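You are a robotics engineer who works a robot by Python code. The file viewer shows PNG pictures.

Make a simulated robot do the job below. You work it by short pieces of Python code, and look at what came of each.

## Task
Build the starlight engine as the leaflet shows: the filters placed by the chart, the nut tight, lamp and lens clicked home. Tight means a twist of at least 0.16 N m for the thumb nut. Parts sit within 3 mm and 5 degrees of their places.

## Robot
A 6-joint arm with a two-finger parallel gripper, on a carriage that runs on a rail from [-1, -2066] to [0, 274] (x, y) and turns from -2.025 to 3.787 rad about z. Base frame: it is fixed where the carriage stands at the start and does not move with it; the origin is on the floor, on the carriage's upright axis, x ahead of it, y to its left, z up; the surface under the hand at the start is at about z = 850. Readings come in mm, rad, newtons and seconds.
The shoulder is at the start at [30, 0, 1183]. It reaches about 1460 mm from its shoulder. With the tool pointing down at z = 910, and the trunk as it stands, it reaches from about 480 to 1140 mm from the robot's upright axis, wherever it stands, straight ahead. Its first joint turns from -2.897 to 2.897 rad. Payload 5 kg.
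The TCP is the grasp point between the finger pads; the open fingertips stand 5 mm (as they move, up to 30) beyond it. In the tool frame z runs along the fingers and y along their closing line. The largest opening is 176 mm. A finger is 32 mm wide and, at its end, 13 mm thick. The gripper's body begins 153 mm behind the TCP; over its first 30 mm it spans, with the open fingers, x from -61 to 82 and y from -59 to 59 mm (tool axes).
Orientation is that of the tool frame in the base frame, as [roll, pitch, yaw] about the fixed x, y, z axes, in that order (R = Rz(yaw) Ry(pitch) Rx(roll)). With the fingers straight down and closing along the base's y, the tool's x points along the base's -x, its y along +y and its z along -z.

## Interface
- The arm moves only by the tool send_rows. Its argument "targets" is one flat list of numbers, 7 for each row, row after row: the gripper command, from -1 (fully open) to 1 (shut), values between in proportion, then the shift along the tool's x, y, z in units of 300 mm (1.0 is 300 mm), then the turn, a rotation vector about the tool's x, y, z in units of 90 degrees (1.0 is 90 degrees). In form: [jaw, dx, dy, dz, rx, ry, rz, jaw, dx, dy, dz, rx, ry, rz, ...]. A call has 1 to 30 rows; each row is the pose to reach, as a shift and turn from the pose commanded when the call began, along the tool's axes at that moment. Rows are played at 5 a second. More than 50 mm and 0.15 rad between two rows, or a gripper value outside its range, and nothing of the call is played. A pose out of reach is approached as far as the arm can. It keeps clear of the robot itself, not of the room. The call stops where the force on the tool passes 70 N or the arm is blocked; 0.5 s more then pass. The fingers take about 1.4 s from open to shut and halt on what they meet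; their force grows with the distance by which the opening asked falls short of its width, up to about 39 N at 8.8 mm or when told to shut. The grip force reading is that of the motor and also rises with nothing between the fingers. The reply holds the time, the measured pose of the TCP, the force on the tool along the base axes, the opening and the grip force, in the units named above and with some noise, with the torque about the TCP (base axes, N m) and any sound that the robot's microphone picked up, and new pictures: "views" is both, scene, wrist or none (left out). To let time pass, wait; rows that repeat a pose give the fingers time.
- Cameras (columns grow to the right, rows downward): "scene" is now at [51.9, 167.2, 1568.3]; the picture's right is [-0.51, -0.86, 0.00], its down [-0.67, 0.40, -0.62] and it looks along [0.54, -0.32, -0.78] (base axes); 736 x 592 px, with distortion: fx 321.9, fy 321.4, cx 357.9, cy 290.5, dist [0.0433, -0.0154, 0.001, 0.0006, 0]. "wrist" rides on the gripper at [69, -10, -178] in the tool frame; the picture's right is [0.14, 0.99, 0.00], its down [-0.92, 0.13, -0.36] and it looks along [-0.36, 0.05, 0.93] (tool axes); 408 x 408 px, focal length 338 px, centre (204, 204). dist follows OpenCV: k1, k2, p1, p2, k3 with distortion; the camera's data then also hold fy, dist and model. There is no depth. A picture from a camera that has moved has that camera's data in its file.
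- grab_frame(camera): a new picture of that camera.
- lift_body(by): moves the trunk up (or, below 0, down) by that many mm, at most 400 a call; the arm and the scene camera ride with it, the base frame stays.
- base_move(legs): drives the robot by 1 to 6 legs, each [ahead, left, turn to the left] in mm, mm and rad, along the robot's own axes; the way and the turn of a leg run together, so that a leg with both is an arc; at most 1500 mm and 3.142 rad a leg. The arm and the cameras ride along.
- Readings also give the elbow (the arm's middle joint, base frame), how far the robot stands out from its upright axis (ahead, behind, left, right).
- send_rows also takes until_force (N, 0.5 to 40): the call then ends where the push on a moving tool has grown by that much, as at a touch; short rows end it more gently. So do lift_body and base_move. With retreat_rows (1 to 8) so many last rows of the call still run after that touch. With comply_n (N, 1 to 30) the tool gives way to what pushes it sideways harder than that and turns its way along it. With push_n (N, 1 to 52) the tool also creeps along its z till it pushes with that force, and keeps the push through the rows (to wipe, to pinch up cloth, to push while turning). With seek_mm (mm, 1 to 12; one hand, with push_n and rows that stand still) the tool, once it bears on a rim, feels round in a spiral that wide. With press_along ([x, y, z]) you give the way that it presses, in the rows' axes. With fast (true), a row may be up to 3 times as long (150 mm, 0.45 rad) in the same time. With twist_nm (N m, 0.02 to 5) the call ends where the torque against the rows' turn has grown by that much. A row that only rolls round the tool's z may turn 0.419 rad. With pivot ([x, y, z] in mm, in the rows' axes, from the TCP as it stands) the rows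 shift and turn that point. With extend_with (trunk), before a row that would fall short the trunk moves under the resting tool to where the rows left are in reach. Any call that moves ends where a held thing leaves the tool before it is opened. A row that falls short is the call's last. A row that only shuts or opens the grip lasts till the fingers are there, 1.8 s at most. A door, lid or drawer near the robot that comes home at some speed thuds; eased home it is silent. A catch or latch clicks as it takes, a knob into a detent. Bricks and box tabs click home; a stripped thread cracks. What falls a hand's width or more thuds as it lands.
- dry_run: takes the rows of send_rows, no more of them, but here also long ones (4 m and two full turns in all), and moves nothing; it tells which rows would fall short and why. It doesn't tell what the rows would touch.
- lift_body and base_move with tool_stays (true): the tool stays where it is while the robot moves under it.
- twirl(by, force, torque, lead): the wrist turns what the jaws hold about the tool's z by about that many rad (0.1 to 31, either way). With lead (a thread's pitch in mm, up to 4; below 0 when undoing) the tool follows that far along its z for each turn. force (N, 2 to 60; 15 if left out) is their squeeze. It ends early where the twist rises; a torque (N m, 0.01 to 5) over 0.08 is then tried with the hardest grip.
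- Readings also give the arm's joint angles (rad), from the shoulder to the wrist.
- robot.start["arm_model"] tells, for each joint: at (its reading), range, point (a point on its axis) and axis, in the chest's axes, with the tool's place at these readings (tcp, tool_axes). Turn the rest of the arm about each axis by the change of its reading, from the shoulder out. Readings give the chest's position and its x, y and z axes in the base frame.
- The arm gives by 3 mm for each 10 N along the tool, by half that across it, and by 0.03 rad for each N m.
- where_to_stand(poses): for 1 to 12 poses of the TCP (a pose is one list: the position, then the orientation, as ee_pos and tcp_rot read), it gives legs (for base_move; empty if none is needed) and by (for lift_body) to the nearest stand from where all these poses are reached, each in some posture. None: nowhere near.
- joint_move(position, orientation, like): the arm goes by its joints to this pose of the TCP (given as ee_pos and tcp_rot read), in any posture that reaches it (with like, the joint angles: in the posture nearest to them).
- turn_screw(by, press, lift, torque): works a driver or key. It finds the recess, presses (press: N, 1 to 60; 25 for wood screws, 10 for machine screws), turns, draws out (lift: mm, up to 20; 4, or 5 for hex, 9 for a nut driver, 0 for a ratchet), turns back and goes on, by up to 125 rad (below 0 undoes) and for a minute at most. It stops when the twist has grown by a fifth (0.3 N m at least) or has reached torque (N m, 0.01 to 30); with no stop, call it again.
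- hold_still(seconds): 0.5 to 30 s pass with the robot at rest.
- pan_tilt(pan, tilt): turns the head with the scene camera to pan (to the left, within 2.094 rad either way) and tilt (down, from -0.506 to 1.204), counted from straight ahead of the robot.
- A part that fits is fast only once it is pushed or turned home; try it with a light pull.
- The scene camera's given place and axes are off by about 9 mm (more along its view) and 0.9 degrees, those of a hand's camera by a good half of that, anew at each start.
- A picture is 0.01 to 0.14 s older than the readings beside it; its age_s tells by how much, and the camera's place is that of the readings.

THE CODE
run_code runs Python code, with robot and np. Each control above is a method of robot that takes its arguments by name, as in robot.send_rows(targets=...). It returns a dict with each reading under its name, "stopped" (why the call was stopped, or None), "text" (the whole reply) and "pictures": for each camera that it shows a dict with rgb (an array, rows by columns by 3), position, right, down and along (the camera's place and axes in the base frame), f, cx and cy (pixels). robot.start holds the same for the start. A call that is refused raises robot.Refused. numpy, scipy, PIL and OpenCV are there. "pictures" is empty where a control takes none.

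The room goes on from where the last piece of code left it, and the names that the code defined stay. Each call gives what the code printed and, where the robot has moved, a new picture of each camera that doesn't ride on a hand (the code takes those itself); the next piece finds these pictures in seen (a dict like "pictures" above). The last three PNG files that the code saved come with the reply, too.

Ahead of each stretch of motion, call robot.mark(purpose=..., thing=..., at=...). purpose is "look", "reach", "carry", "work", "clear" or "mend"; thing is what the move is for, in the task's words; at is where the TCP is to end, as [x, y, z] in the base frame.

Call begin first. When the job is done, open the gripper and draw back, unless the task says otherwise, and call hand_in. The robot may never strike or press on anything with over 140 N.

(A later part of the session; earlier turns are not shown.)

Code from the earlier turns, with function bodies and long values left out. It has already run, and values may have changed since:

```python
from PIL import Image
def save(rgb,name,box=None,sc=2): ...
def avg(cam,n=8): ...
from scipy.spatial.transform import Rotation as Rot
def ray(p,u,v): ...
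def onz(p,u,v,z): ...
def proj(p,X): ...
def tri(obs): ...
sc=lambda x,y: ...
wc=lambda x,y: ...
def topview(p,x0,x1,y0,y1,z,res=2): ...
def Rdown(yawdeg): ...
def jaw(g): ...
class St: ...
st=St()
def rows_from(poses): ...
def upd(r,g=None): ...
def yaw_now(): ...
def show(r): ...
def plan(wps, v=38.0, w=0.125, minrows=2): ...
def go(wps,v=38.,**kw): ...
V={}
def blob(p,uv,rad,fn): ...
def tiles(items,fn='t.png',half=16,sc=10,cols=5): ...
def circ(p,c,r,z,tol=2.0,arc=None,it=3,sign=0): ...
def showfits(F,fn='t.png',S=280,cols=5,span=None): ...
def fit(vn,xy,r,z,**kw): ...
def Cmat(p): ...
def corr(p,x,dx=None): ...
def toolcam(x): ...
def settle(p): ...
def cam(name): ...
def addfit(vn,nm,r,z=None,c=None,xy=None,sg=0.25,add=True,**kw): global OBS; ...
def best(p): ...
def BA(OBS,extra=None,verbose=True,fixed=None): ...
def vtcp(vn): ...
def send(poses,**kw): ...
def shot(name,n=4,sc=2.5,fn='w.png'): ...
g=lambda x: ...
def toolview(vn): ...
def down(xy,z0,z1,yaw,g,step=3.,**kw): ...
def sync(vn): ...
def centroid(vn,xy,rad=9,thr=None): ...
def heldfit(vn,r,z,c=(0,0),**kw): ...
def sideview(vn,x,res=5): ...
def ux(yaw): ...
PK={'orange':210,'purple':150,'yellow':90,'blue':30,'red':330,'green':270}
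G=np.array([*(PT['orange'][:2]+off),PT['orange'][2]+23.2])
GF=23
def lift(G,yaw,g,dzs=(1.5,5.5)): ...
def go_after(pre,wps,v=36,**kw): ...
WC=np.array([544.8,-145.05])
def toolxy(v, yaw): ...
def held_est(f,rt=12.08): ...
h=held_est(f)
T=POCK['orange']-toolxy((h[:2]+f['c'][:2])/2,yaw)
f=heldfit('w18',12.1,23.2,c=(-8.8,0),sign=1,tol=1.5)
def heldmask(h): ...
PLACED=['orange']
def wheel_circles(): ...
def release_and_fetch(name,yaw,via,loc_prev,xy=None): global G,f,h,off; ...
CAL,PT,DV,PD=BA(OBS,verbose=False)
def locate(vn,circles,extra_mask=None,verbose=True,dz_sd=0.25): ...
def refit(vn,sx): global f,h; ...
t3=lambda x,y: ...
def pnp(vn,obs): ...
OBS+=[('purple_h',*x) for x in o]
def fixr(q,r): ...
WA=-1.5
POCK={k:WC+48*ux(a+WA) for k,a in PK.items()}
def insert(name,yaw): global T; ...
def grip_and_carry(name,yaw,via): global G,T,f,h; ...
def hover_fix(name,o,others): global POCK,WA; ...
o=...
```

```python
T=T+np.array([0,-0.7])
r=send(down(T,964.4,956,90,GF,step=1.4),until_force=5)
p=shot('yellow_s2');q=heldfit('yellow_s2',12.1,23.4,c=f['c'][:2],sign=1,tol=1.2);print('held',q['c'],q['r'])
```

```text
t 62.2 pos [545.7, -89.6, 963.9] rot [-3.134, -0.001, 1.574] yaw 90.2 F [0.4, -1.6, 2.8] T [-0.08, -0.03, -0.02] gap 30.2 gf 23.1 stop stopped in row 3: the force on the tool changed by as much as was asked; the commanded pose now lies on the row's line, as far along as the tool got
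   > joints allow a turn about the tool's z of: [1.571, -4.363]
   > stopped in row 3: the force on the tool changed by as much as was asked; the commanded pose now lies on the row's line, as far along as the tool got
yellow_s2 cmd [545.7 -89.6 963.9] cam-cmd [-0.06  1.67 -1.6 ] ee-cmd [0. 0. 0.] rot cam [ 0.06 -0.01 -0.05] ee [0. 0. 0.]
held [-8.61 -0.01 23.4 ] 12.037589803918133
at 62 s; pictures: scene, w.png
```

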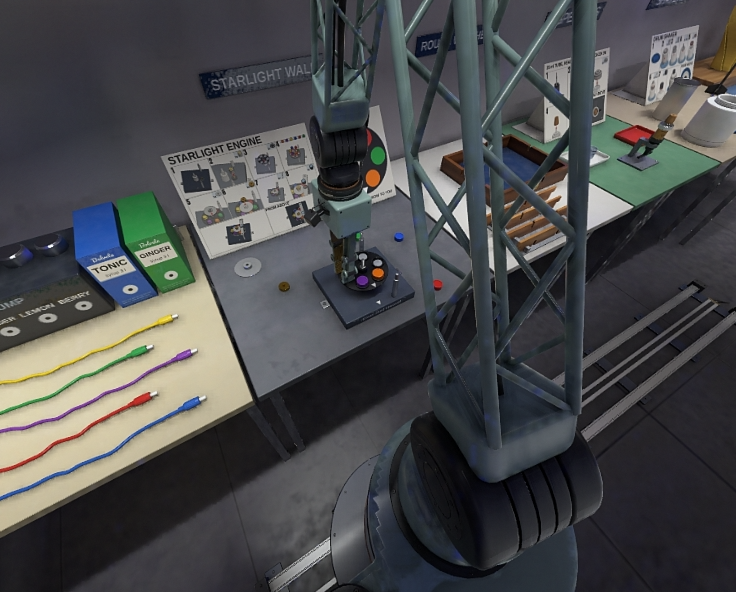

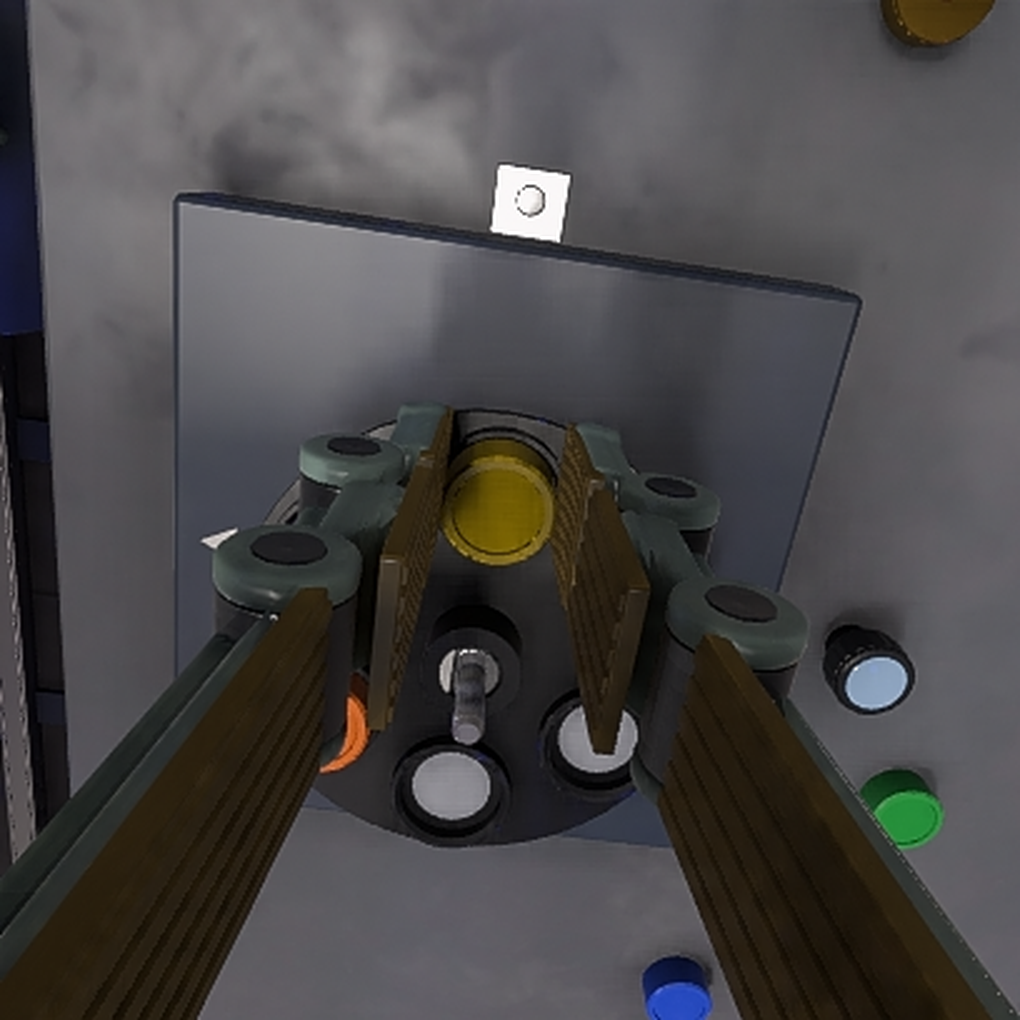

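```python
t,R=settle(V['yellow_s2']);st.p=np.array([545.6,-89.0,963.3]);st.R=Rot.concatenate([R,V['yellow_s2']['R']]).mean()
PLACED.append('yellow')
release_and_fetch('blue',30,[([560,-135,1016],0.2),([660,-325,990],0.85)],None)
grip_and_carry('blue',30,[[668,-340,950],[620,-250,1016],[597,-140,1016]])
```

```text
t 63.0 pos [544.4, -88.4, 962.9] rot [-3.136, 0.001, 1.577] yaw 90.2 F [0.6, -0.3, -0.2] T [0.04, 0.02, -0.05] gap 36.7 gf 0.0 stop None
   > mean force: [-0.02, -0.36, 0.63]
   > joints allow a turn about the tool's z of: [1.571, -4.363]
t 66.2 pos [671.0, -354.1, 887.2] rot [-3.139, -0.005, 0.521] yaw 30.0 F [-0.2, 0.6, -0.5] T [0.04, -0.02, -0.02] gap 42.6 gf 0.1 stop None
   > joints allow a turn about the tool's z of: [0.873, -5.061]
blue_g cmd [ 671.81 -352.93  887.25] cam-cmd [-1.66  0.84  0.72] ee-cmd [-0.81 -1.17 -0.05] rot cam [ 0.27 -0.24 -0.25] ee [ 0.27 -0.17 -0.15]
in tool [-7.01  0.33 23.4 ] 12.372257429068359 0.11679907351829844 [-5.19  0.09 18.66]
t 67.1 pos [671.5, -353.7, 889.4] rot [3.138, 0.003, 0.521] yaw 30.0 F [-1.2, 0.9, 0.3] T [0.01, 0.01, -0.02] gap 29.3 gf 22.3 stop None
   > mean force: [-0.42, 0.24, 0.51]
   > joints allow a turn about the tool's z of: [0.873, -5.061]
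t 70.2 pos [593.3, -115.8, 995.4] rot [3.138, 0.003, 0.521] yaw 30.0 F [0.1, -0.4, -0.7] T [0.01, -0.02, 0.02] gap 29.3 gf 22.4 stop None
   > joints allow a turn about the tool's z of: [0.524, -5.411]
blue_h cmd [ 592.6  -117.81  994.  ] cam-cmd [-0.75  2.13  1.57] ee-cmd [0.7  2.01 1.4 ] rot cam [-0.33  0.03 -0.2 ] ee [-0.26  0.05 -0.15]
held [-6.4  -0.01 23.4 ] 12.13 0.1 [-6.23 -0.03 22.98]
at 70 s; pictures: scene, a.png, w.png
```

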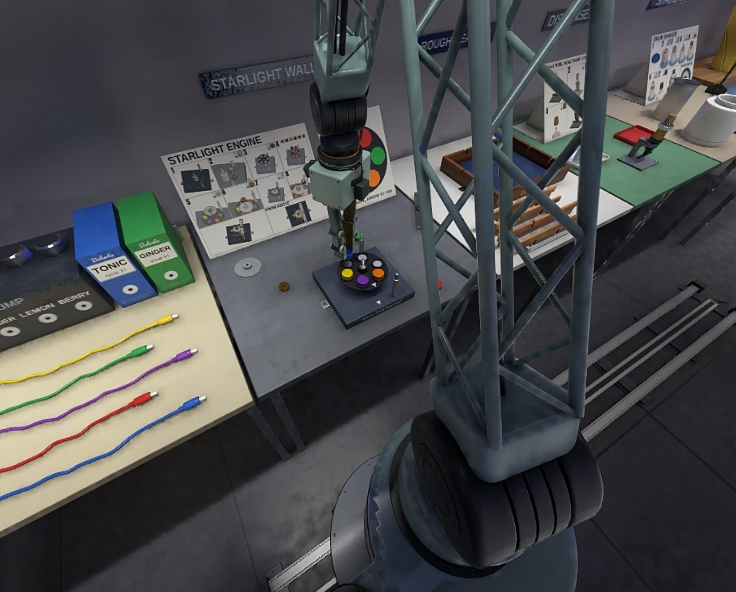

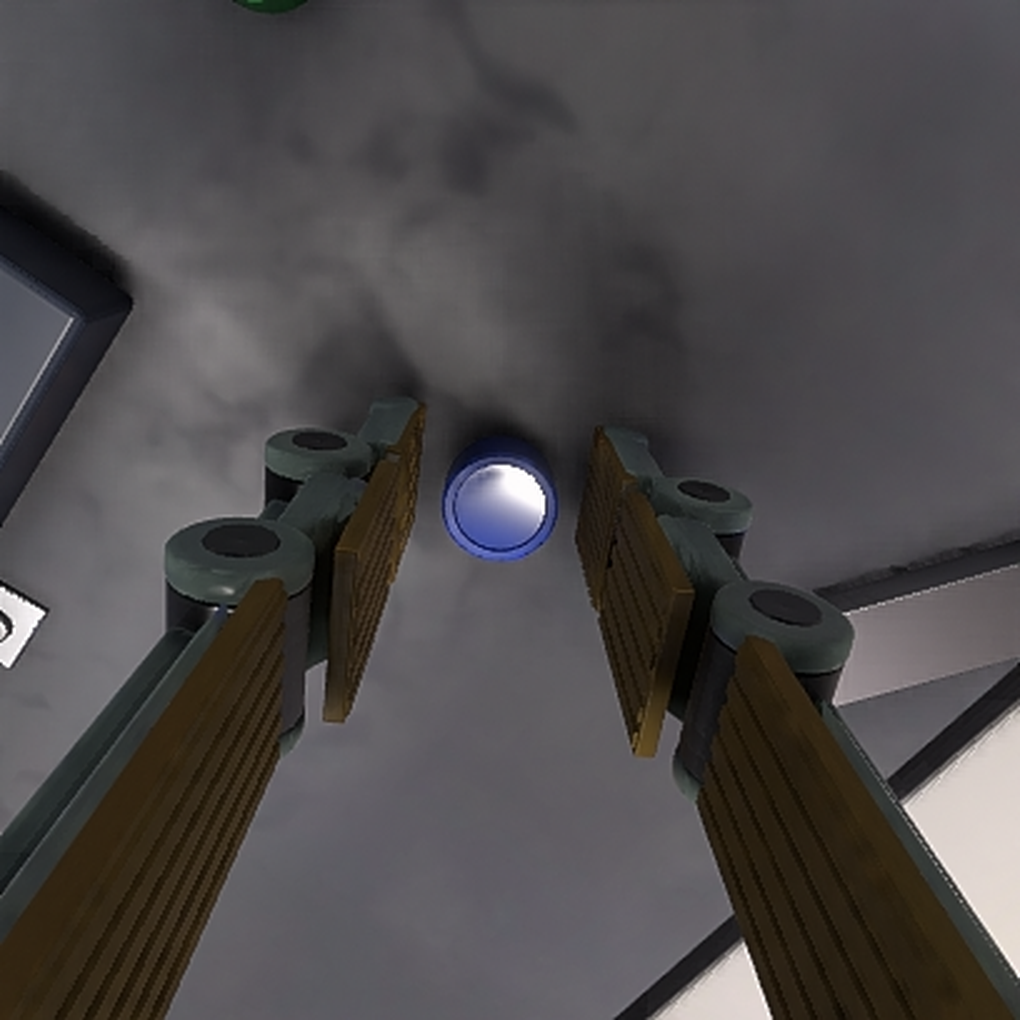

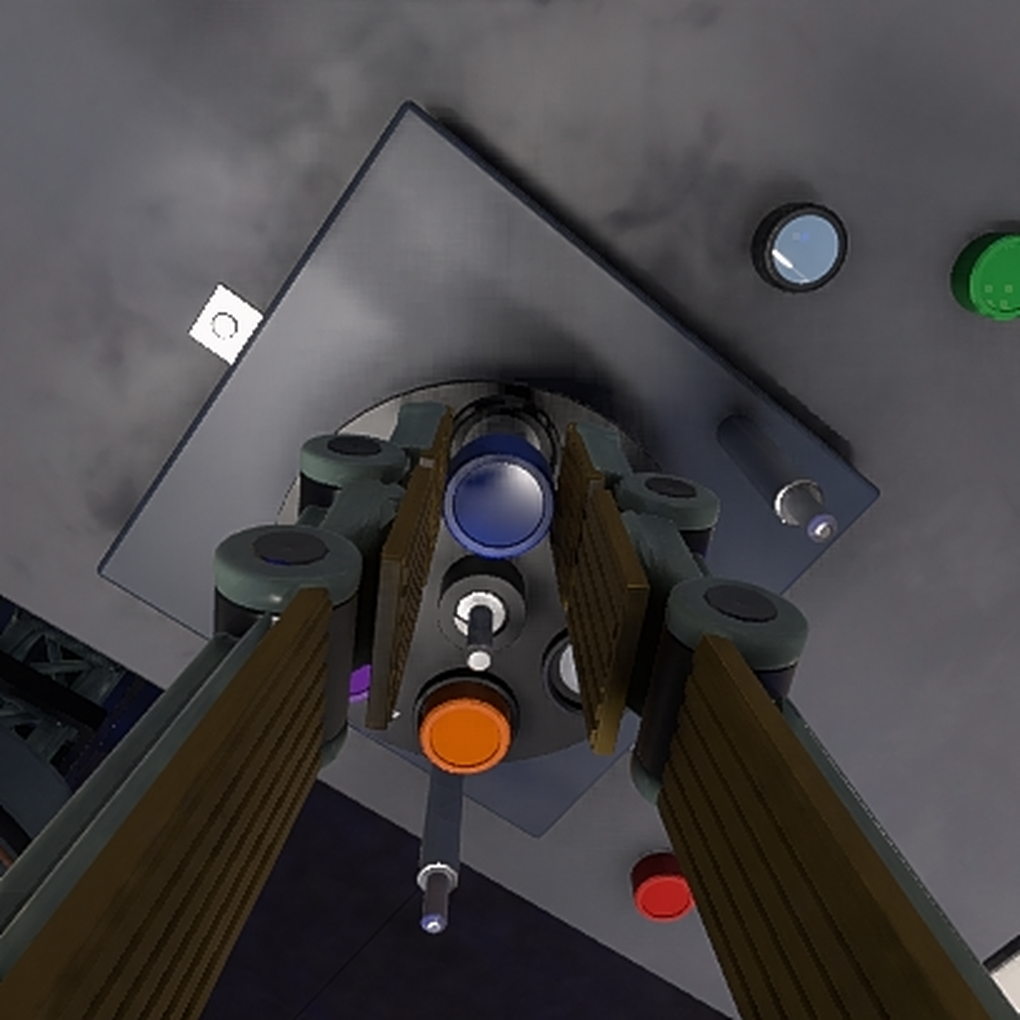

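```python
o=[('FL',*wc(409,99),.8),('FR',*wc(880,493),.8),('NL',*wc(96,571),.8),('NR',*wc(538,838),.8),('stud',*wc(479,660),.6),('tabL',*wc(225,325),.6),('postfar',*wc(823,530),.6),('postnear',*wc(433,926),.7)]
for k,xy,rr,sg in [('lens',(805,248),11,-1)]:
    q=circ(cam('blue_h'),onz(cam('blue_h'),*wc(*xy),PT[k][2]),rr,PT[k][2],sign=sg,tol=1.);o.append((k,*q['uv'],0.5))
hover_fix('blue',o,[('orange',None),('green',[(100,240)])])
F=[]
for vn in ['blue_h','yellow_h','purple_h']:
    q=heldfit(vn,11.5,23.4,c=(-6.8 if vn=='blue_h' else -8.7,0),sign=-1,tol=1.0);F.append((vn,q));print(vn,q['c'],q['r'])
showfits(F,fn='a.png',cols=3,S=420)
```

```text
pnp [ 0.82 -0.8  -0.14] [-0.02  0.02  0.03] res 2.1 tcp [ 592.61 -116.59  995.48]
orange [ 503.43 -169.84] r 12.06 rad 48.23 ang 0.93
green [ 545.27 -193.34] r 12.84 rad 48.29 ang 0.56
blue_h [-6.39 -0.03 23.4 ] 11.20781271535766
yellow_h [-8.55 -0.07 23.4 ] 11.143316071756614
purple_h [-9.04  0.05 23.4 ] 11.018296271313488
at 70 s; pictures: t.png, a.png
```

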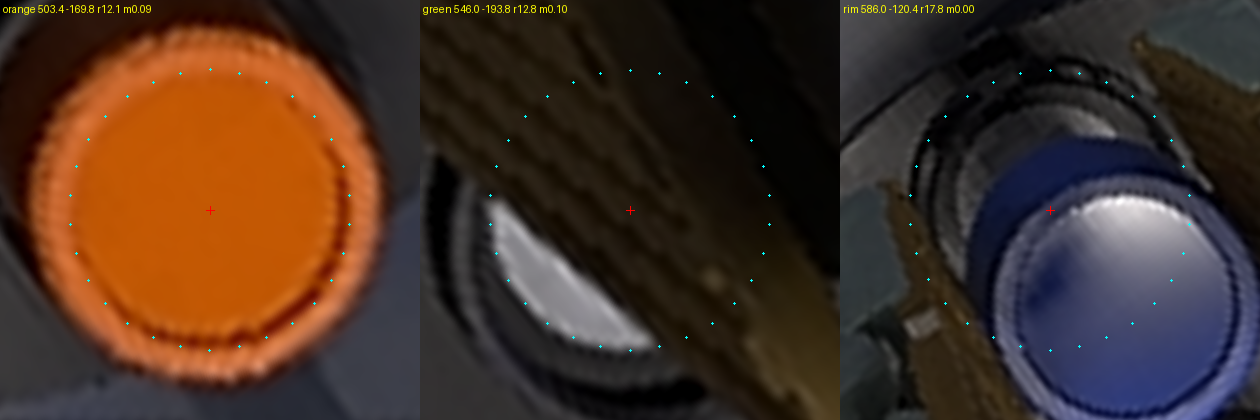

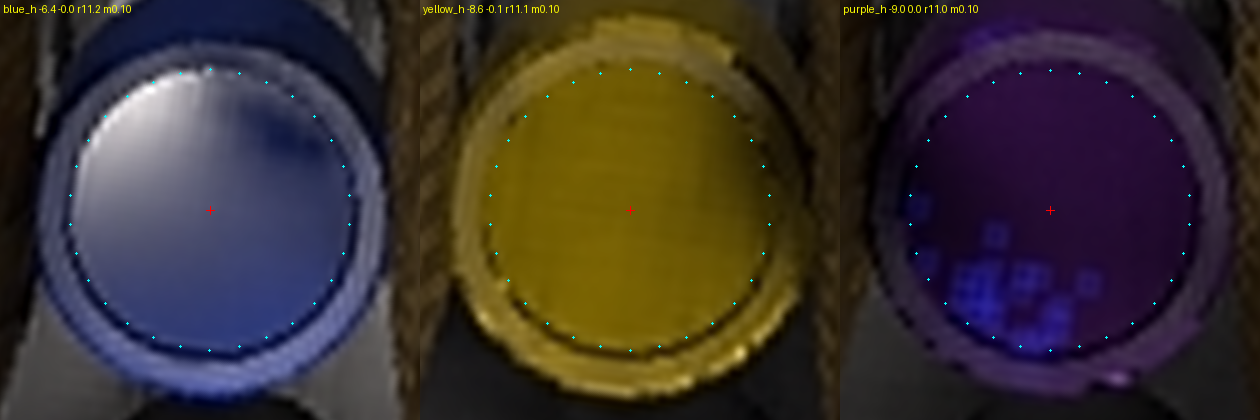

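```python
WA=0.75;POCK={k:WC+48*ux(a+WA) for k,a in PK.items()}
h=np.array([-6.8,0,24.5])
insert('blue',30)
```

```text
T [ 591.94 -117.11] from [ 592.61 -116.59  995.48]
t 72.8 pos [593.0, -118.4, 965.9] rot [-3.141, -0.008, 0.53] yaw 30.4 F [0.0, 0.1, 0.6] T [0.0, 0.0, -0.03] gap 29.3 gf 22.4 stop stopped in row 9: the force on the tool changed by as much as was asked; the commanded pose now lies on the row's line, as far along as the tool got
   > joints allow a turn about the tool's z of: [0.524, -5.411]
   > stopped in row 9: the force on the tool changed by as much as was asked; the commanded pose now lies on the row's line, as far along as the tool got
blue_s cmd [ 593.  -118.4  965.9] cam-cmd [-1.72  1.76 -1.39] ee-cmd [0. 0. 0.] rot cam [-0.01  0.06 -0.1 ] ee [0. 0. 0.]
held [-6.29  0.01 23.4 ] 12.330089657631527
seat z 965.2045514922977 filter top 940.7045514922977
at 73 s; pictures: scene, w.png
```

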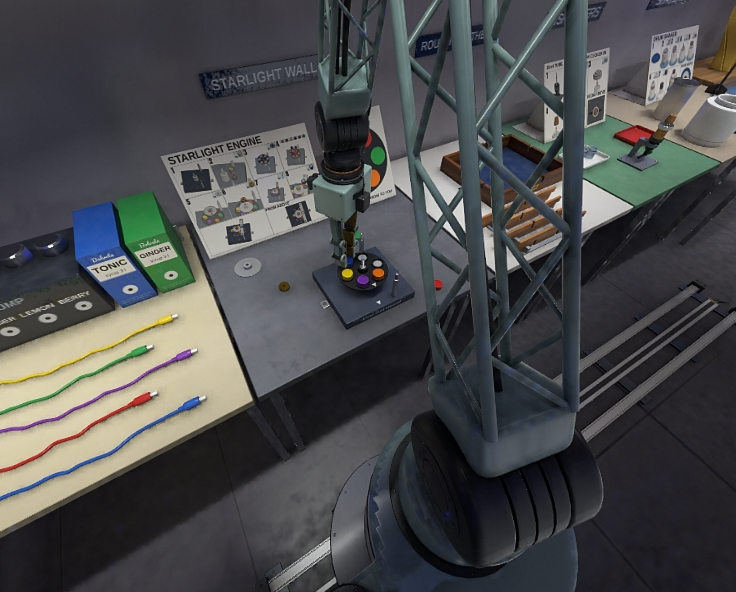

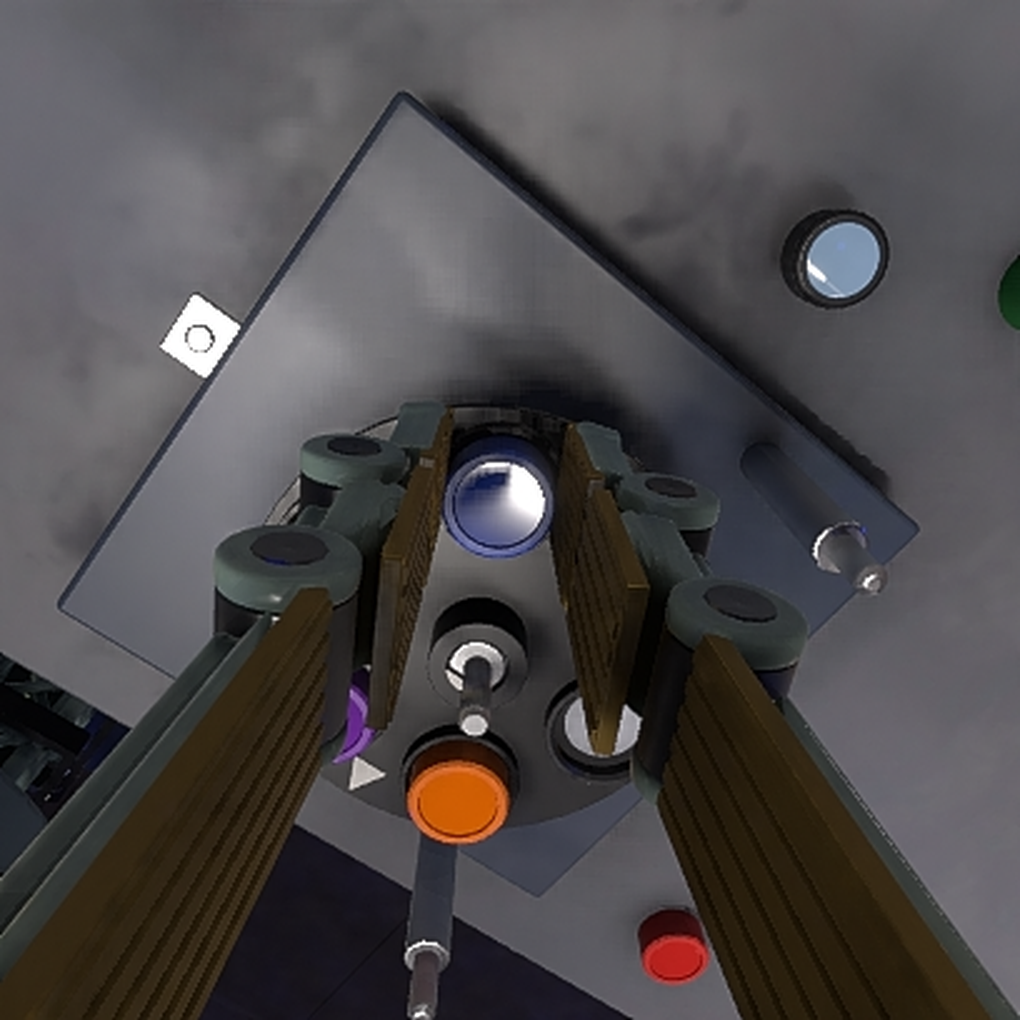

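```python
PLACED.append('blue');st.p[2]+=1.0
release_and_fetch('red',150,[([575,-150,1016],0.2),([462,-315,992],0.85)],None)
grip_and_carry('red',150,[[455,-328,950],[520,-255,1014],[582,-183,1016]])
```

```text
t 73.3 pos [593.0, -118.4, 965.6] rot [-3.141, -0.006, 0.527] yaw 30.3 F [-0.1, 0.0, 0.4] T [0.04, -0.02, 0.0] gap 36.9 gf 0.0 stop None
   > mean force: [0.09, 0.09, 0.26]
   > joints allow a turn about the tool's z of: [0.524, -5.411]
t 78.4 pos [446.7, -340.2, 886.8] rot [-3.139, -0.001, 2.611] yaw 150.0 F [-0.6, 0.4, 0.0] T [-0.07, -0.1, 0.01] gap 43.6 gf 0.0 stop None
   > joints allow a turn about the tool's z of: [3.142, -2.793]
red_g cmd [ 446.52 -339.09  887.25] cam-cmd [-0.43 -1.12 -1.55] ee-cmd [ 0.18 -1.11 -0.45] rot cam [-0.1   0.04 -0.42] ee [-0.1   0.12 -0.4 ]
in tool [ 6.95  0.21 23.4 ] 12.030202319905461 0.08938570251622213 [ 6.69  0.25 24.23]
t 79.5 pos [446.8, -340.2, 886.9] rot [-3.14, 0.001, 2.619] yaw 150.0 F [1.1, 0.6, -0.8] T [0.0, 0.02, 0.03] gap 29.6 gf 22.5 stop None
   > mean force: [0.23, -0.44, -0.07]
   > joints allow a turn about the tool's z of: [3.142, -2.793]
t 82.4 pos [593.4, -172.7, 993.6] rot [-3.138, -0.001, 2.619] yaw 150.0 F [0.0, 0.5, 0.1] T [-0.03, -0.03, 0.04] gap 29.6 gf 22.2 stop None
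   > joints allow a turn about the tool's z of: [2.793, -3.142]
red_h cmd [ 592.7  -171.98  994.  ] cam-cmd [0.4  0.21 0.21] ee-cmd [ 0.7  -0.72 -0.4 ] rot cam [-0.16  0.24  0.06] ee [-0.15  0.15  0.06]
held [ 6.99  0.09 23.4 ] 12.08 0.08 [ 6.99  0.09 23.4 ]
at 82 s; pictures: scene, a.png, w.png
```

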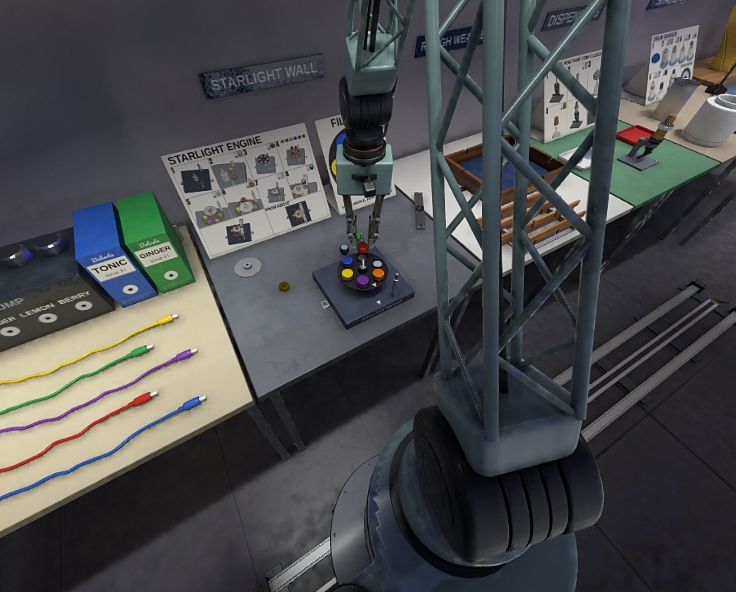

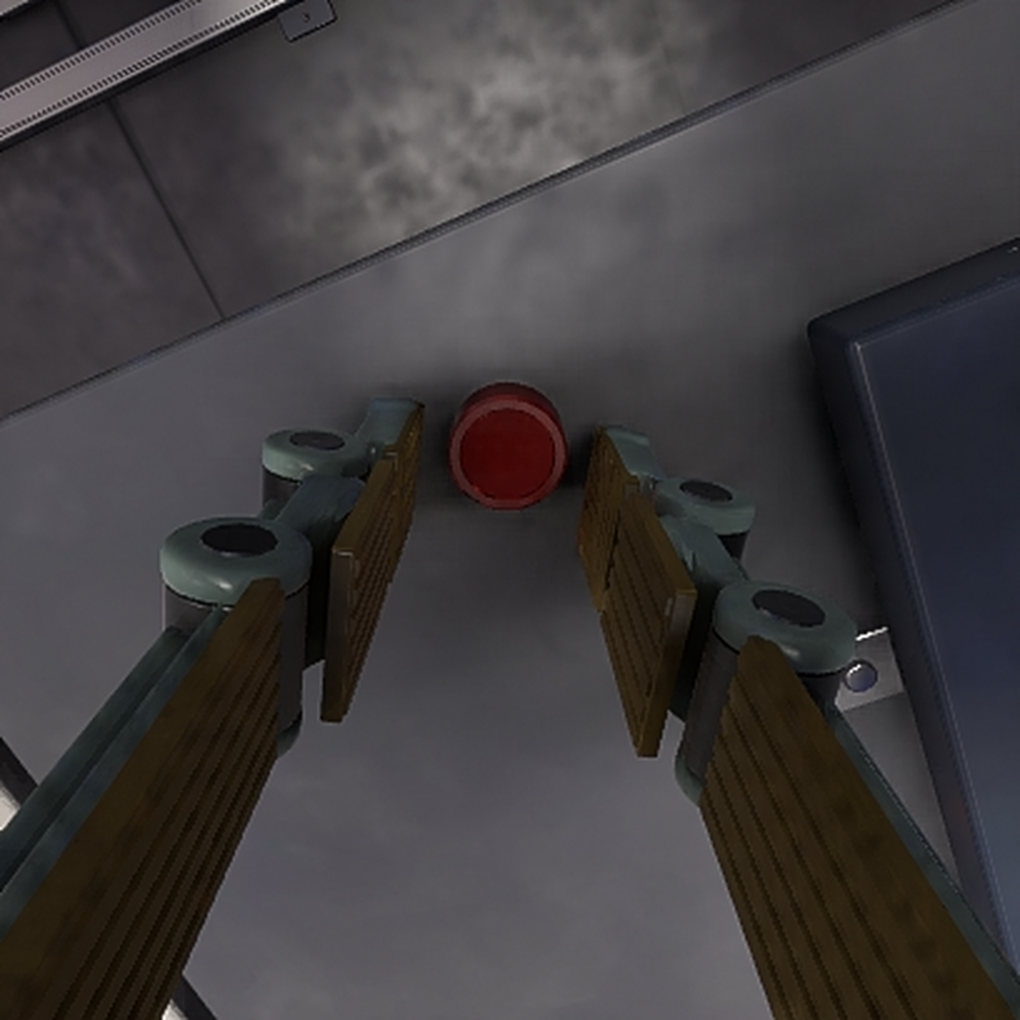

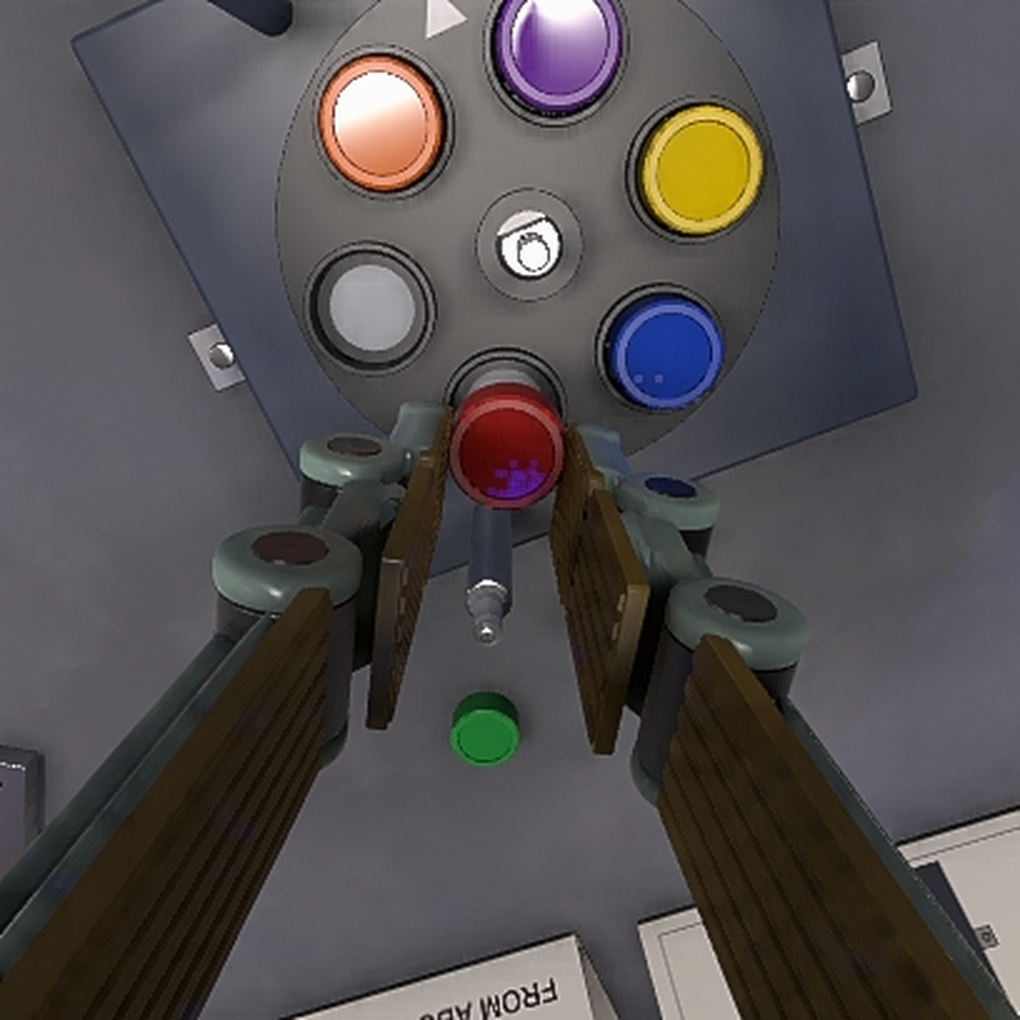

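```python
o=[('NR',*wc(71,41),.8),('FL',*wc(918,396),.8),('stud',*wc(532.5,254),.5),('tabL',*wc(860,86),.6),('tabR',*wc(222,356),.6),('postfar',*wc(486,630),.6)]
q=circ(cam('red_h'),onz(cam('red_h'),*wc(485,737),863.9),12.1,863.9,sign=1,tol=1.);o.append(('green',*q['uv'],0.4))
hover_fix('red',o,[('green',None),('blue',None),('yellow',None),('orange',None),('purple',None)])
q=circ(cam('red_h'),WC,70,924,tol=2,arc=[(190,290),(25,130)]);print(q['c'],q['r'])
```

```text
pnp [-0.   -0.4  -0.89] [-0.03  0.02  0.01] res 1.8 tcp [ 593.04 -172.26  993.31]
green [ 545.  -193.4] r 12.04 rad 48.35 ang 0.23
blue [ 586.34 -120.46] r 12.06 rad 48.27 ang 0.62
yellow [544.48 -97.53] r 12.12 rad 47.52 ang 0.39
orange [ 503.84 -169.41] r 12.22 rad 47.66 ang 0.74
purple [ 503.27 -121.18] r 12.25 rad 47.91 ang 0.11
[ 544.85 -145.37  924.  ] 70.21376617207672
at 82 s; pictures: t.png
```

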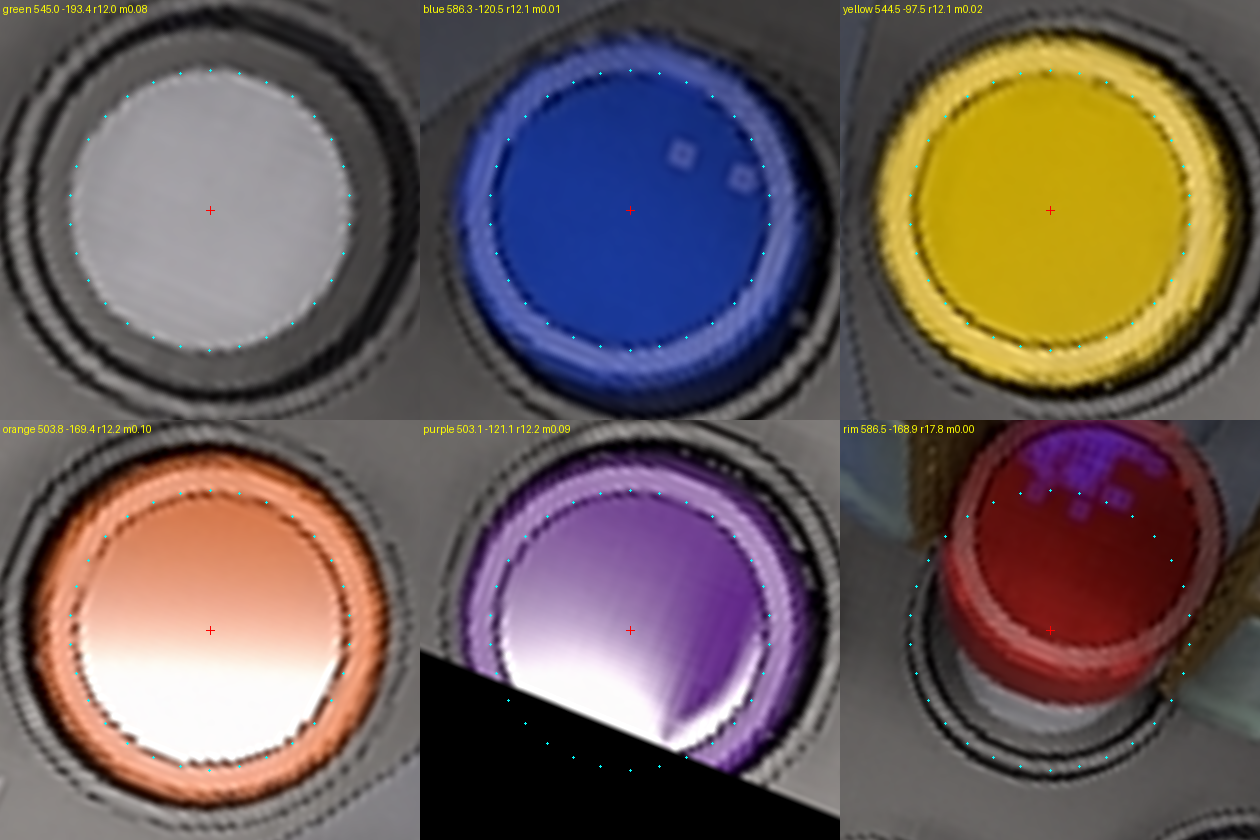

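```python
WC=np.array([544.85,-145.3]);WA=0.35;POCK={k:WC+48*ux(a+WA) for k,a in PK.items()}
insert('red',150)
assert 960<st.p[2]<965.2
PLACED.append('red');st.p[2]+=1.0
release_and_fetch('green',90,[([622,-188,1016],0.2),([722,-240,990],0.85)],None)
grip_and_carry('green',90,[[728,-244,955],[660,-228,1020],[565,-205,1016]])
```

```text
T [ 592.57 -172.62] from [ 593.04 -172.26  993.31]
t 85.2 pos [593.6, -172.0, 961.6] rot [3.136, -0.001, 2.622] yaw 150.2 F [-0.6, -0.4, 1.3] T [-0.01, -0.01, 0.02] gap 29.6 gf 21.8 stop stopped in row 10: the force on the tool changed by as much as was asked; the commanded pose now lies on the row's line, as far along as the tool got
   > joints allow a turn about the tool's z of: [2.793, -3.142]
   > stopped in row 10: the force on the tool changed by as much as was asked; the commanded pose now lies on the row's line, as far along as the tool got
red_s cmd [ 593.6 -172.   961.6] cam-cmd [-0.94  0.61 -0.42] ee-cmd [0. 0. 0.] rot cam [ 0.01 -0.09 -0.17] ee [0. 0. 0.]
held [ 6.82  0.12 23.4 ] 12.039546038446407
seat z 961.3923695831734 filter top 937.9945571375723
t 85.9 pos [593.6, -171.9, 961.3] rot [3.136, -0.001, 2.622] yaw 150.1 F [0.3, 0.6, 0.6] T [-0.02, -0.02, 0.01] gap 36.6 gf 0.0 stop None
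   > mean force: [0.12, -0.23, 0.6]
   > joints allow a turn about the tool's z of: [2.793, -3.142]
t 89.0 pos [733.8, -246.8, 884.5] rot [-3.14, 0.002, 1.569] yaw 90.0 F [0.0, -0.1, -0.6] T [-0.04, -0.01, 0.0] gap 43.8 gf 0.0 stop None
   > joints allow a turn about the tool's z of: [1.745, -4.189]
green_g cmd [ 734.82 -246.62  887.25] cam-cmd [-1.55  0.56 -2.04] ee-cmd [-1.02 -0.18 -2.75] rot cam [-0.11  0.13 -0.1 ] ee [-0.11  0.09 -0.1 ]
in tool [ 5.71  0.26 23.4 ] 12.167198169514856 0.0663344418257763 [ 6.17  0.19 21.96]
t 89.8 pos [734.9, -246.2, 887.5] rot [-3.141, 0.002, 1.569] yaw 90.0 F [-0.8, -0.8, 1.2] T [0.02, -0.01, -0.01] gap 30.2 gf 23.4 stop None
   > mean force: [0.18, 0.13, 0.18]
   > joints allow a turn about the tool's z of: [1.745, -4.189]
t 92.5 pos [545.1, -200.9, 993.8] rot [-3.141, 0.002, 1.569] yaw 90.0 F [0.7, -0.3, -0.2] T [-0.01, 0.0, -0.01] gap 30.2 gf 23.0 stop None
   > joints allow a turn about the tool's z of: [1.745, -4.189]
green_h cmd [ 545.14 -199.01  994.  ] cam-cmd [-0.05 -0.16  0.04] ee-cmd [-0.04 -1.89 -0.2 ] rot cam [ 0.05  0.01 -0.07] ee [-0.11  0.03 -0.1 ]
held [ 6.74 -0.06 23.4 ] 11.99 0.09 [ 6.49 -0.03 24.19]
at 92 s; pictures: scene, a.png, w.png
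```

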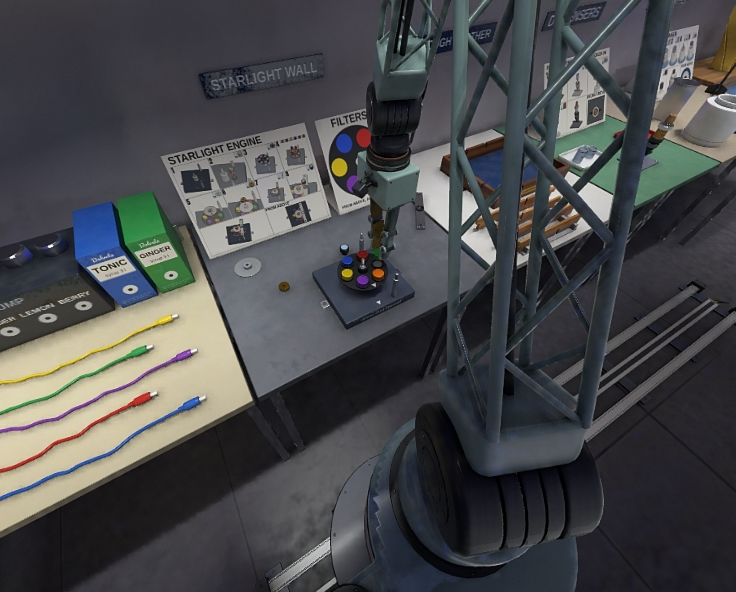

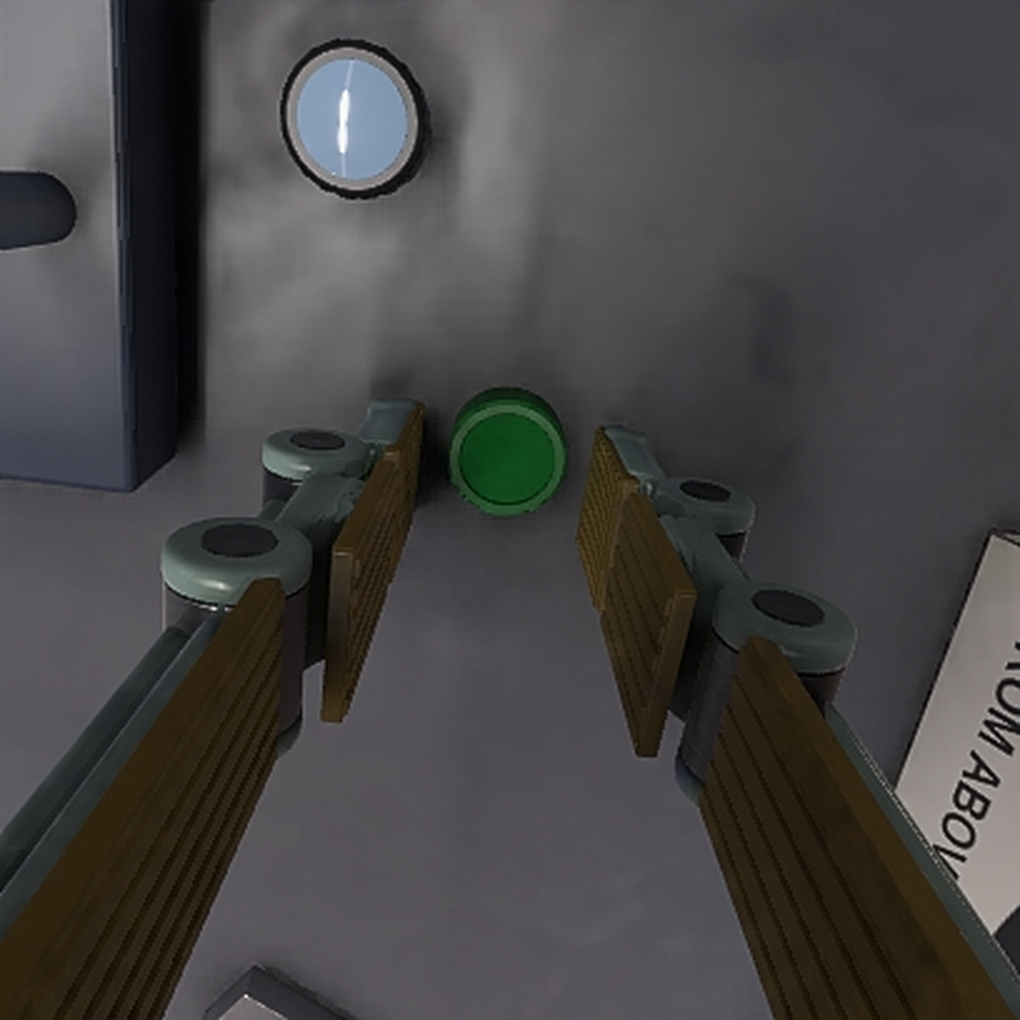

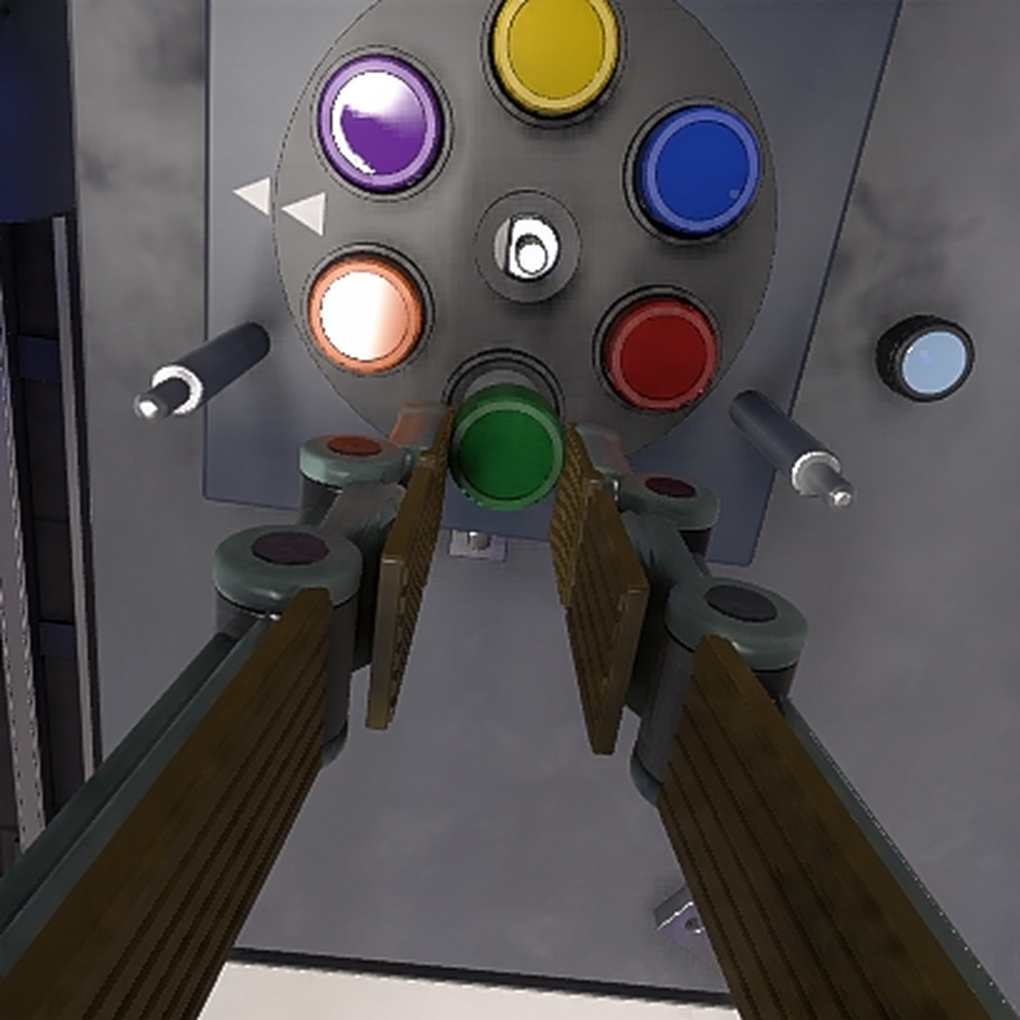

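```python
o=[('arrow',*centroid('green_h',(258,195),10),.4),('NR',*wc(203,497),.8),('FR',*wc(754,566),.8),('stud',*wc(530,256),.5),('postfar',*wc(841,495),.6),('postnear',*wc(149,408),.6)]
q=circ(cam('green_h'),onz(cam('green_h'),*wc(935,362),PT['lens'][2]),11,PT['lens'][2],sign=-1,tol=1.);o.append(('lens',*q['uv'],0.5))
hover_fix('green',o,[('red',None),('blue',None),('yellow',None),('orange',None),('purple',None)])
q=circ(cam('green_h'),WC,70,924,tol=2,arc=[(130,230),(-35,70)]);print(q['c'],q['r'])
u=centroid('green_h',(311,212),12);a=onz(cam('green_h'),*u,923.5);print('wheel arrow',a,np.degrees(np.arctan2(a[1]-q['c'][1],a[0]-q['c'][0]))%360)
ims=[]
for vn in ['w0','w1','w13']:
    ims.append(topview(cam(vn),730,850,55,175,850,4))
Image.fromarray(g(np.hstack(ims))).save('a.png')
```

```text
pnp [ 0.36 -0.8  -0.38] [-0.01  0.02 -0.03] res 2.5 tcp [ 545.35 -199.99  993.66]
red [ 586.02 -169.27] r 12.06 rad 47.64 ang -0.21
blue [ 586.08 -120.85] r 12.08 rad 47.93 ang 0.67
yellow [544.56 -97.76] r 12.12 rad 47.54 ang 0.35
orange [ 503.3  -169.45] r 12.40 rad 48.06 ang 0.16
purple [ 503.14 -121.21] r 12.21 rad 48.17 ang -0.01
[ 544.45 -145.21  924.  ] 70.08631916138093
wheel arrow [ 484.   -145.39  923.5 ] 180.17437237053088
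at 92 s; pictures: t.png, a.png
```

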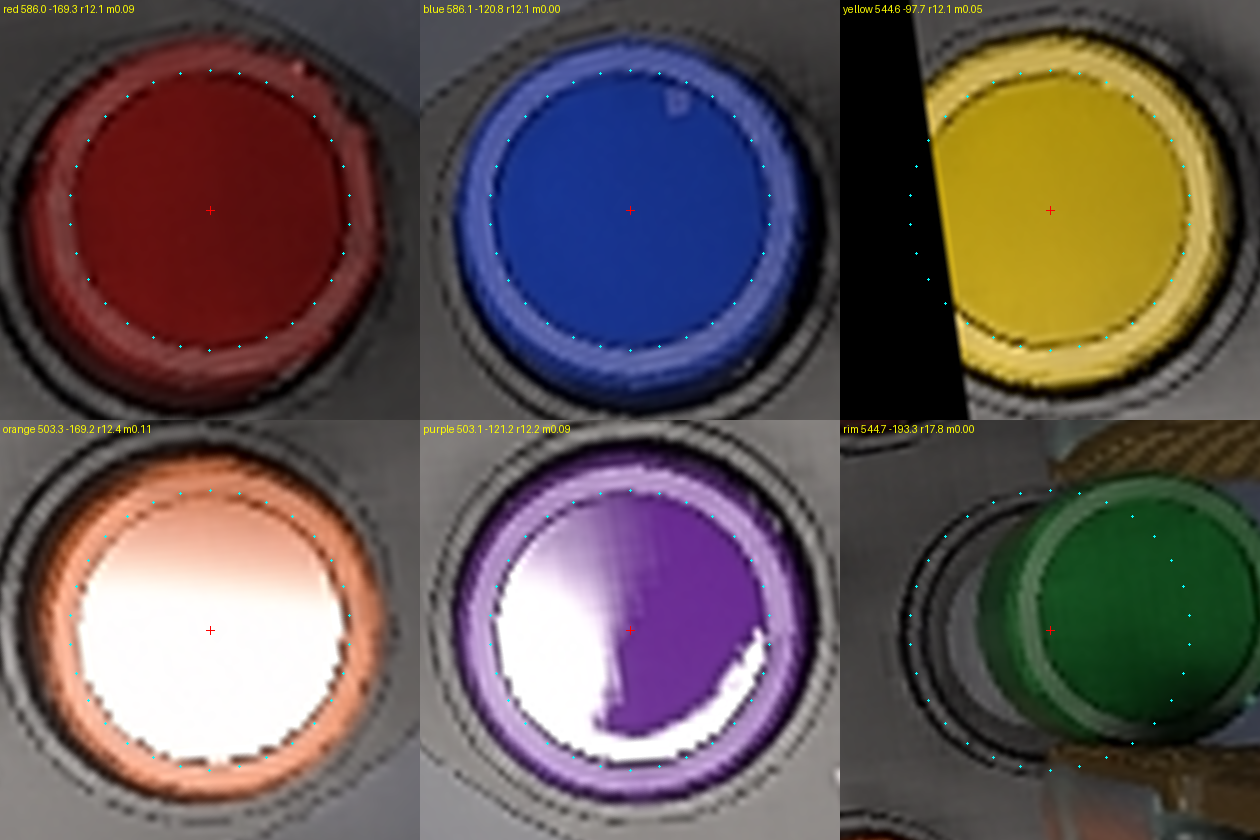

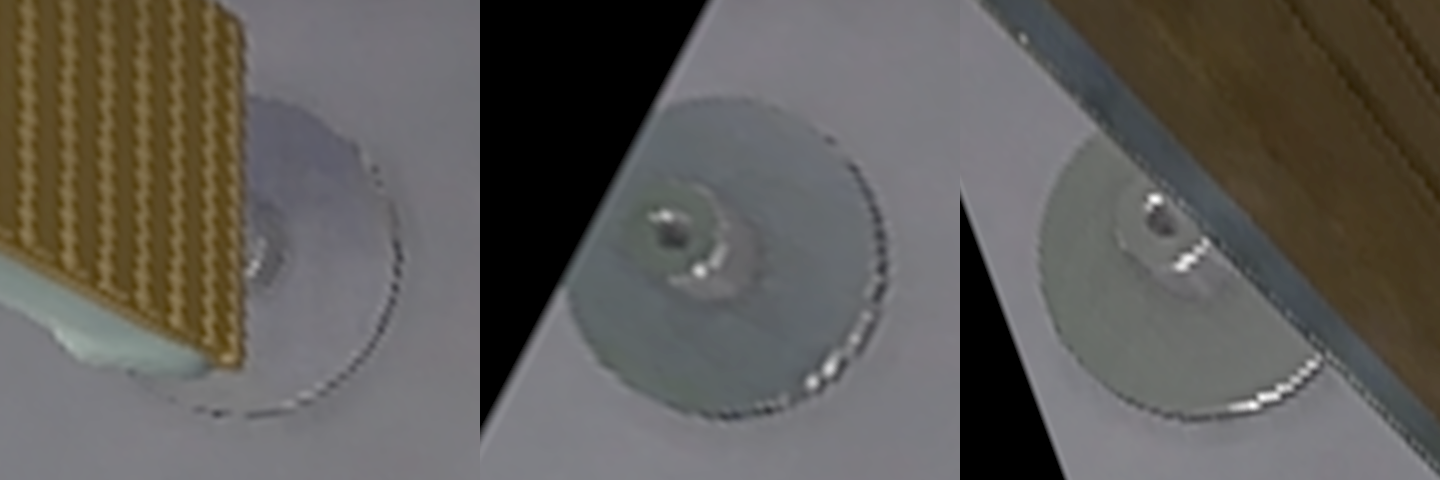

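```python
POCK['green']=np.array([544.6,-193.05])
insert('green',90)
assert 960<st.p[2]<965.2
PLACED.append('green');st.p[2]+=0.5
p0=st.p.copy()
robot.mark(purpose="clear",thing="green filter",at=[*p0[:2],1000.])
send([(p0,st.R,36.5)])
robot.mark(purpose="reach",thing="cover",at=[786,115,884])
r=go([([*p0[:2],997],91,38),([570,-160,1016],98,42),([755,80,990],142,44),([786,115,935],150,44)],v=38)
p=shot('cov1')
```

```text
T [ 544.63 -199.54] from [ 545.35 -199.99  993.66]
t 95.2 pos [544.0, -199.4, 962.8] rot [-3.141, 0.003, 1.569] yaw 89.9 F [0.2, 0.2, 0.8] T [-0.03, -0.01, 0.01] gap 30.2 gf 23.5 stop stopped in row 10: the force on the tool changed by as much as was asked; the commanded pose now lies on the row's line, as far along as the tool got
   > joints allow a turn about the tool's z of: [1.745, -4.189]
   > stopped in row 10: the force on the tool changed by as much as was asked; the commanded pose now lies on the row's line, as far along as the tool got
green_s cmd [ 544.  -199.4  962.8] cam-cmd [-0.58  1.21 -0.1 ] ee-cmd [0. 0. 0.] rot cam [ 0.18 -0.07  0.02] ee [0. 0. 0.]
held [ 6.64 -0.03 23.4 ] 11.937546897969282
seat z 962.7481627005021 filter top 938.5578635192119
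t 95.7 pos [542.9, -201.6, 962.9] rot [-3.141, 0.002, 1.569] yaw 89.9 F [-0.2, -0.1, 0.3] T [0.01, -0.01, 0.01] gap 36.1 gf 0.1 stop None
   > mean force: [0.02, -0.03, 0.38]
   > joints allow a turn about the tool's z of: [1.745, -4.189]
t 99.0 pos [783.1, 114.1, 936.3] rot [-3.135, 0.0, 2.62] yaw 150.0 F [0.5, -0.1, 0.4] T [-0.07, -0.1, -0.02] gap 43.6 gf 0.1 stop None
   > joints allow a turn about the tool's z of: [2.269, -3.665]
cov1 cmd [786. 115. 935.] cam-cmd [-2.83 -0.53  0.79] ee-cmd [-2.9 -0.9  1.3] rot cam [-0.26  0.21  0.19] ee [-0.33  0.19  0.11]
at 99 s; pictures: scene, w.png
```

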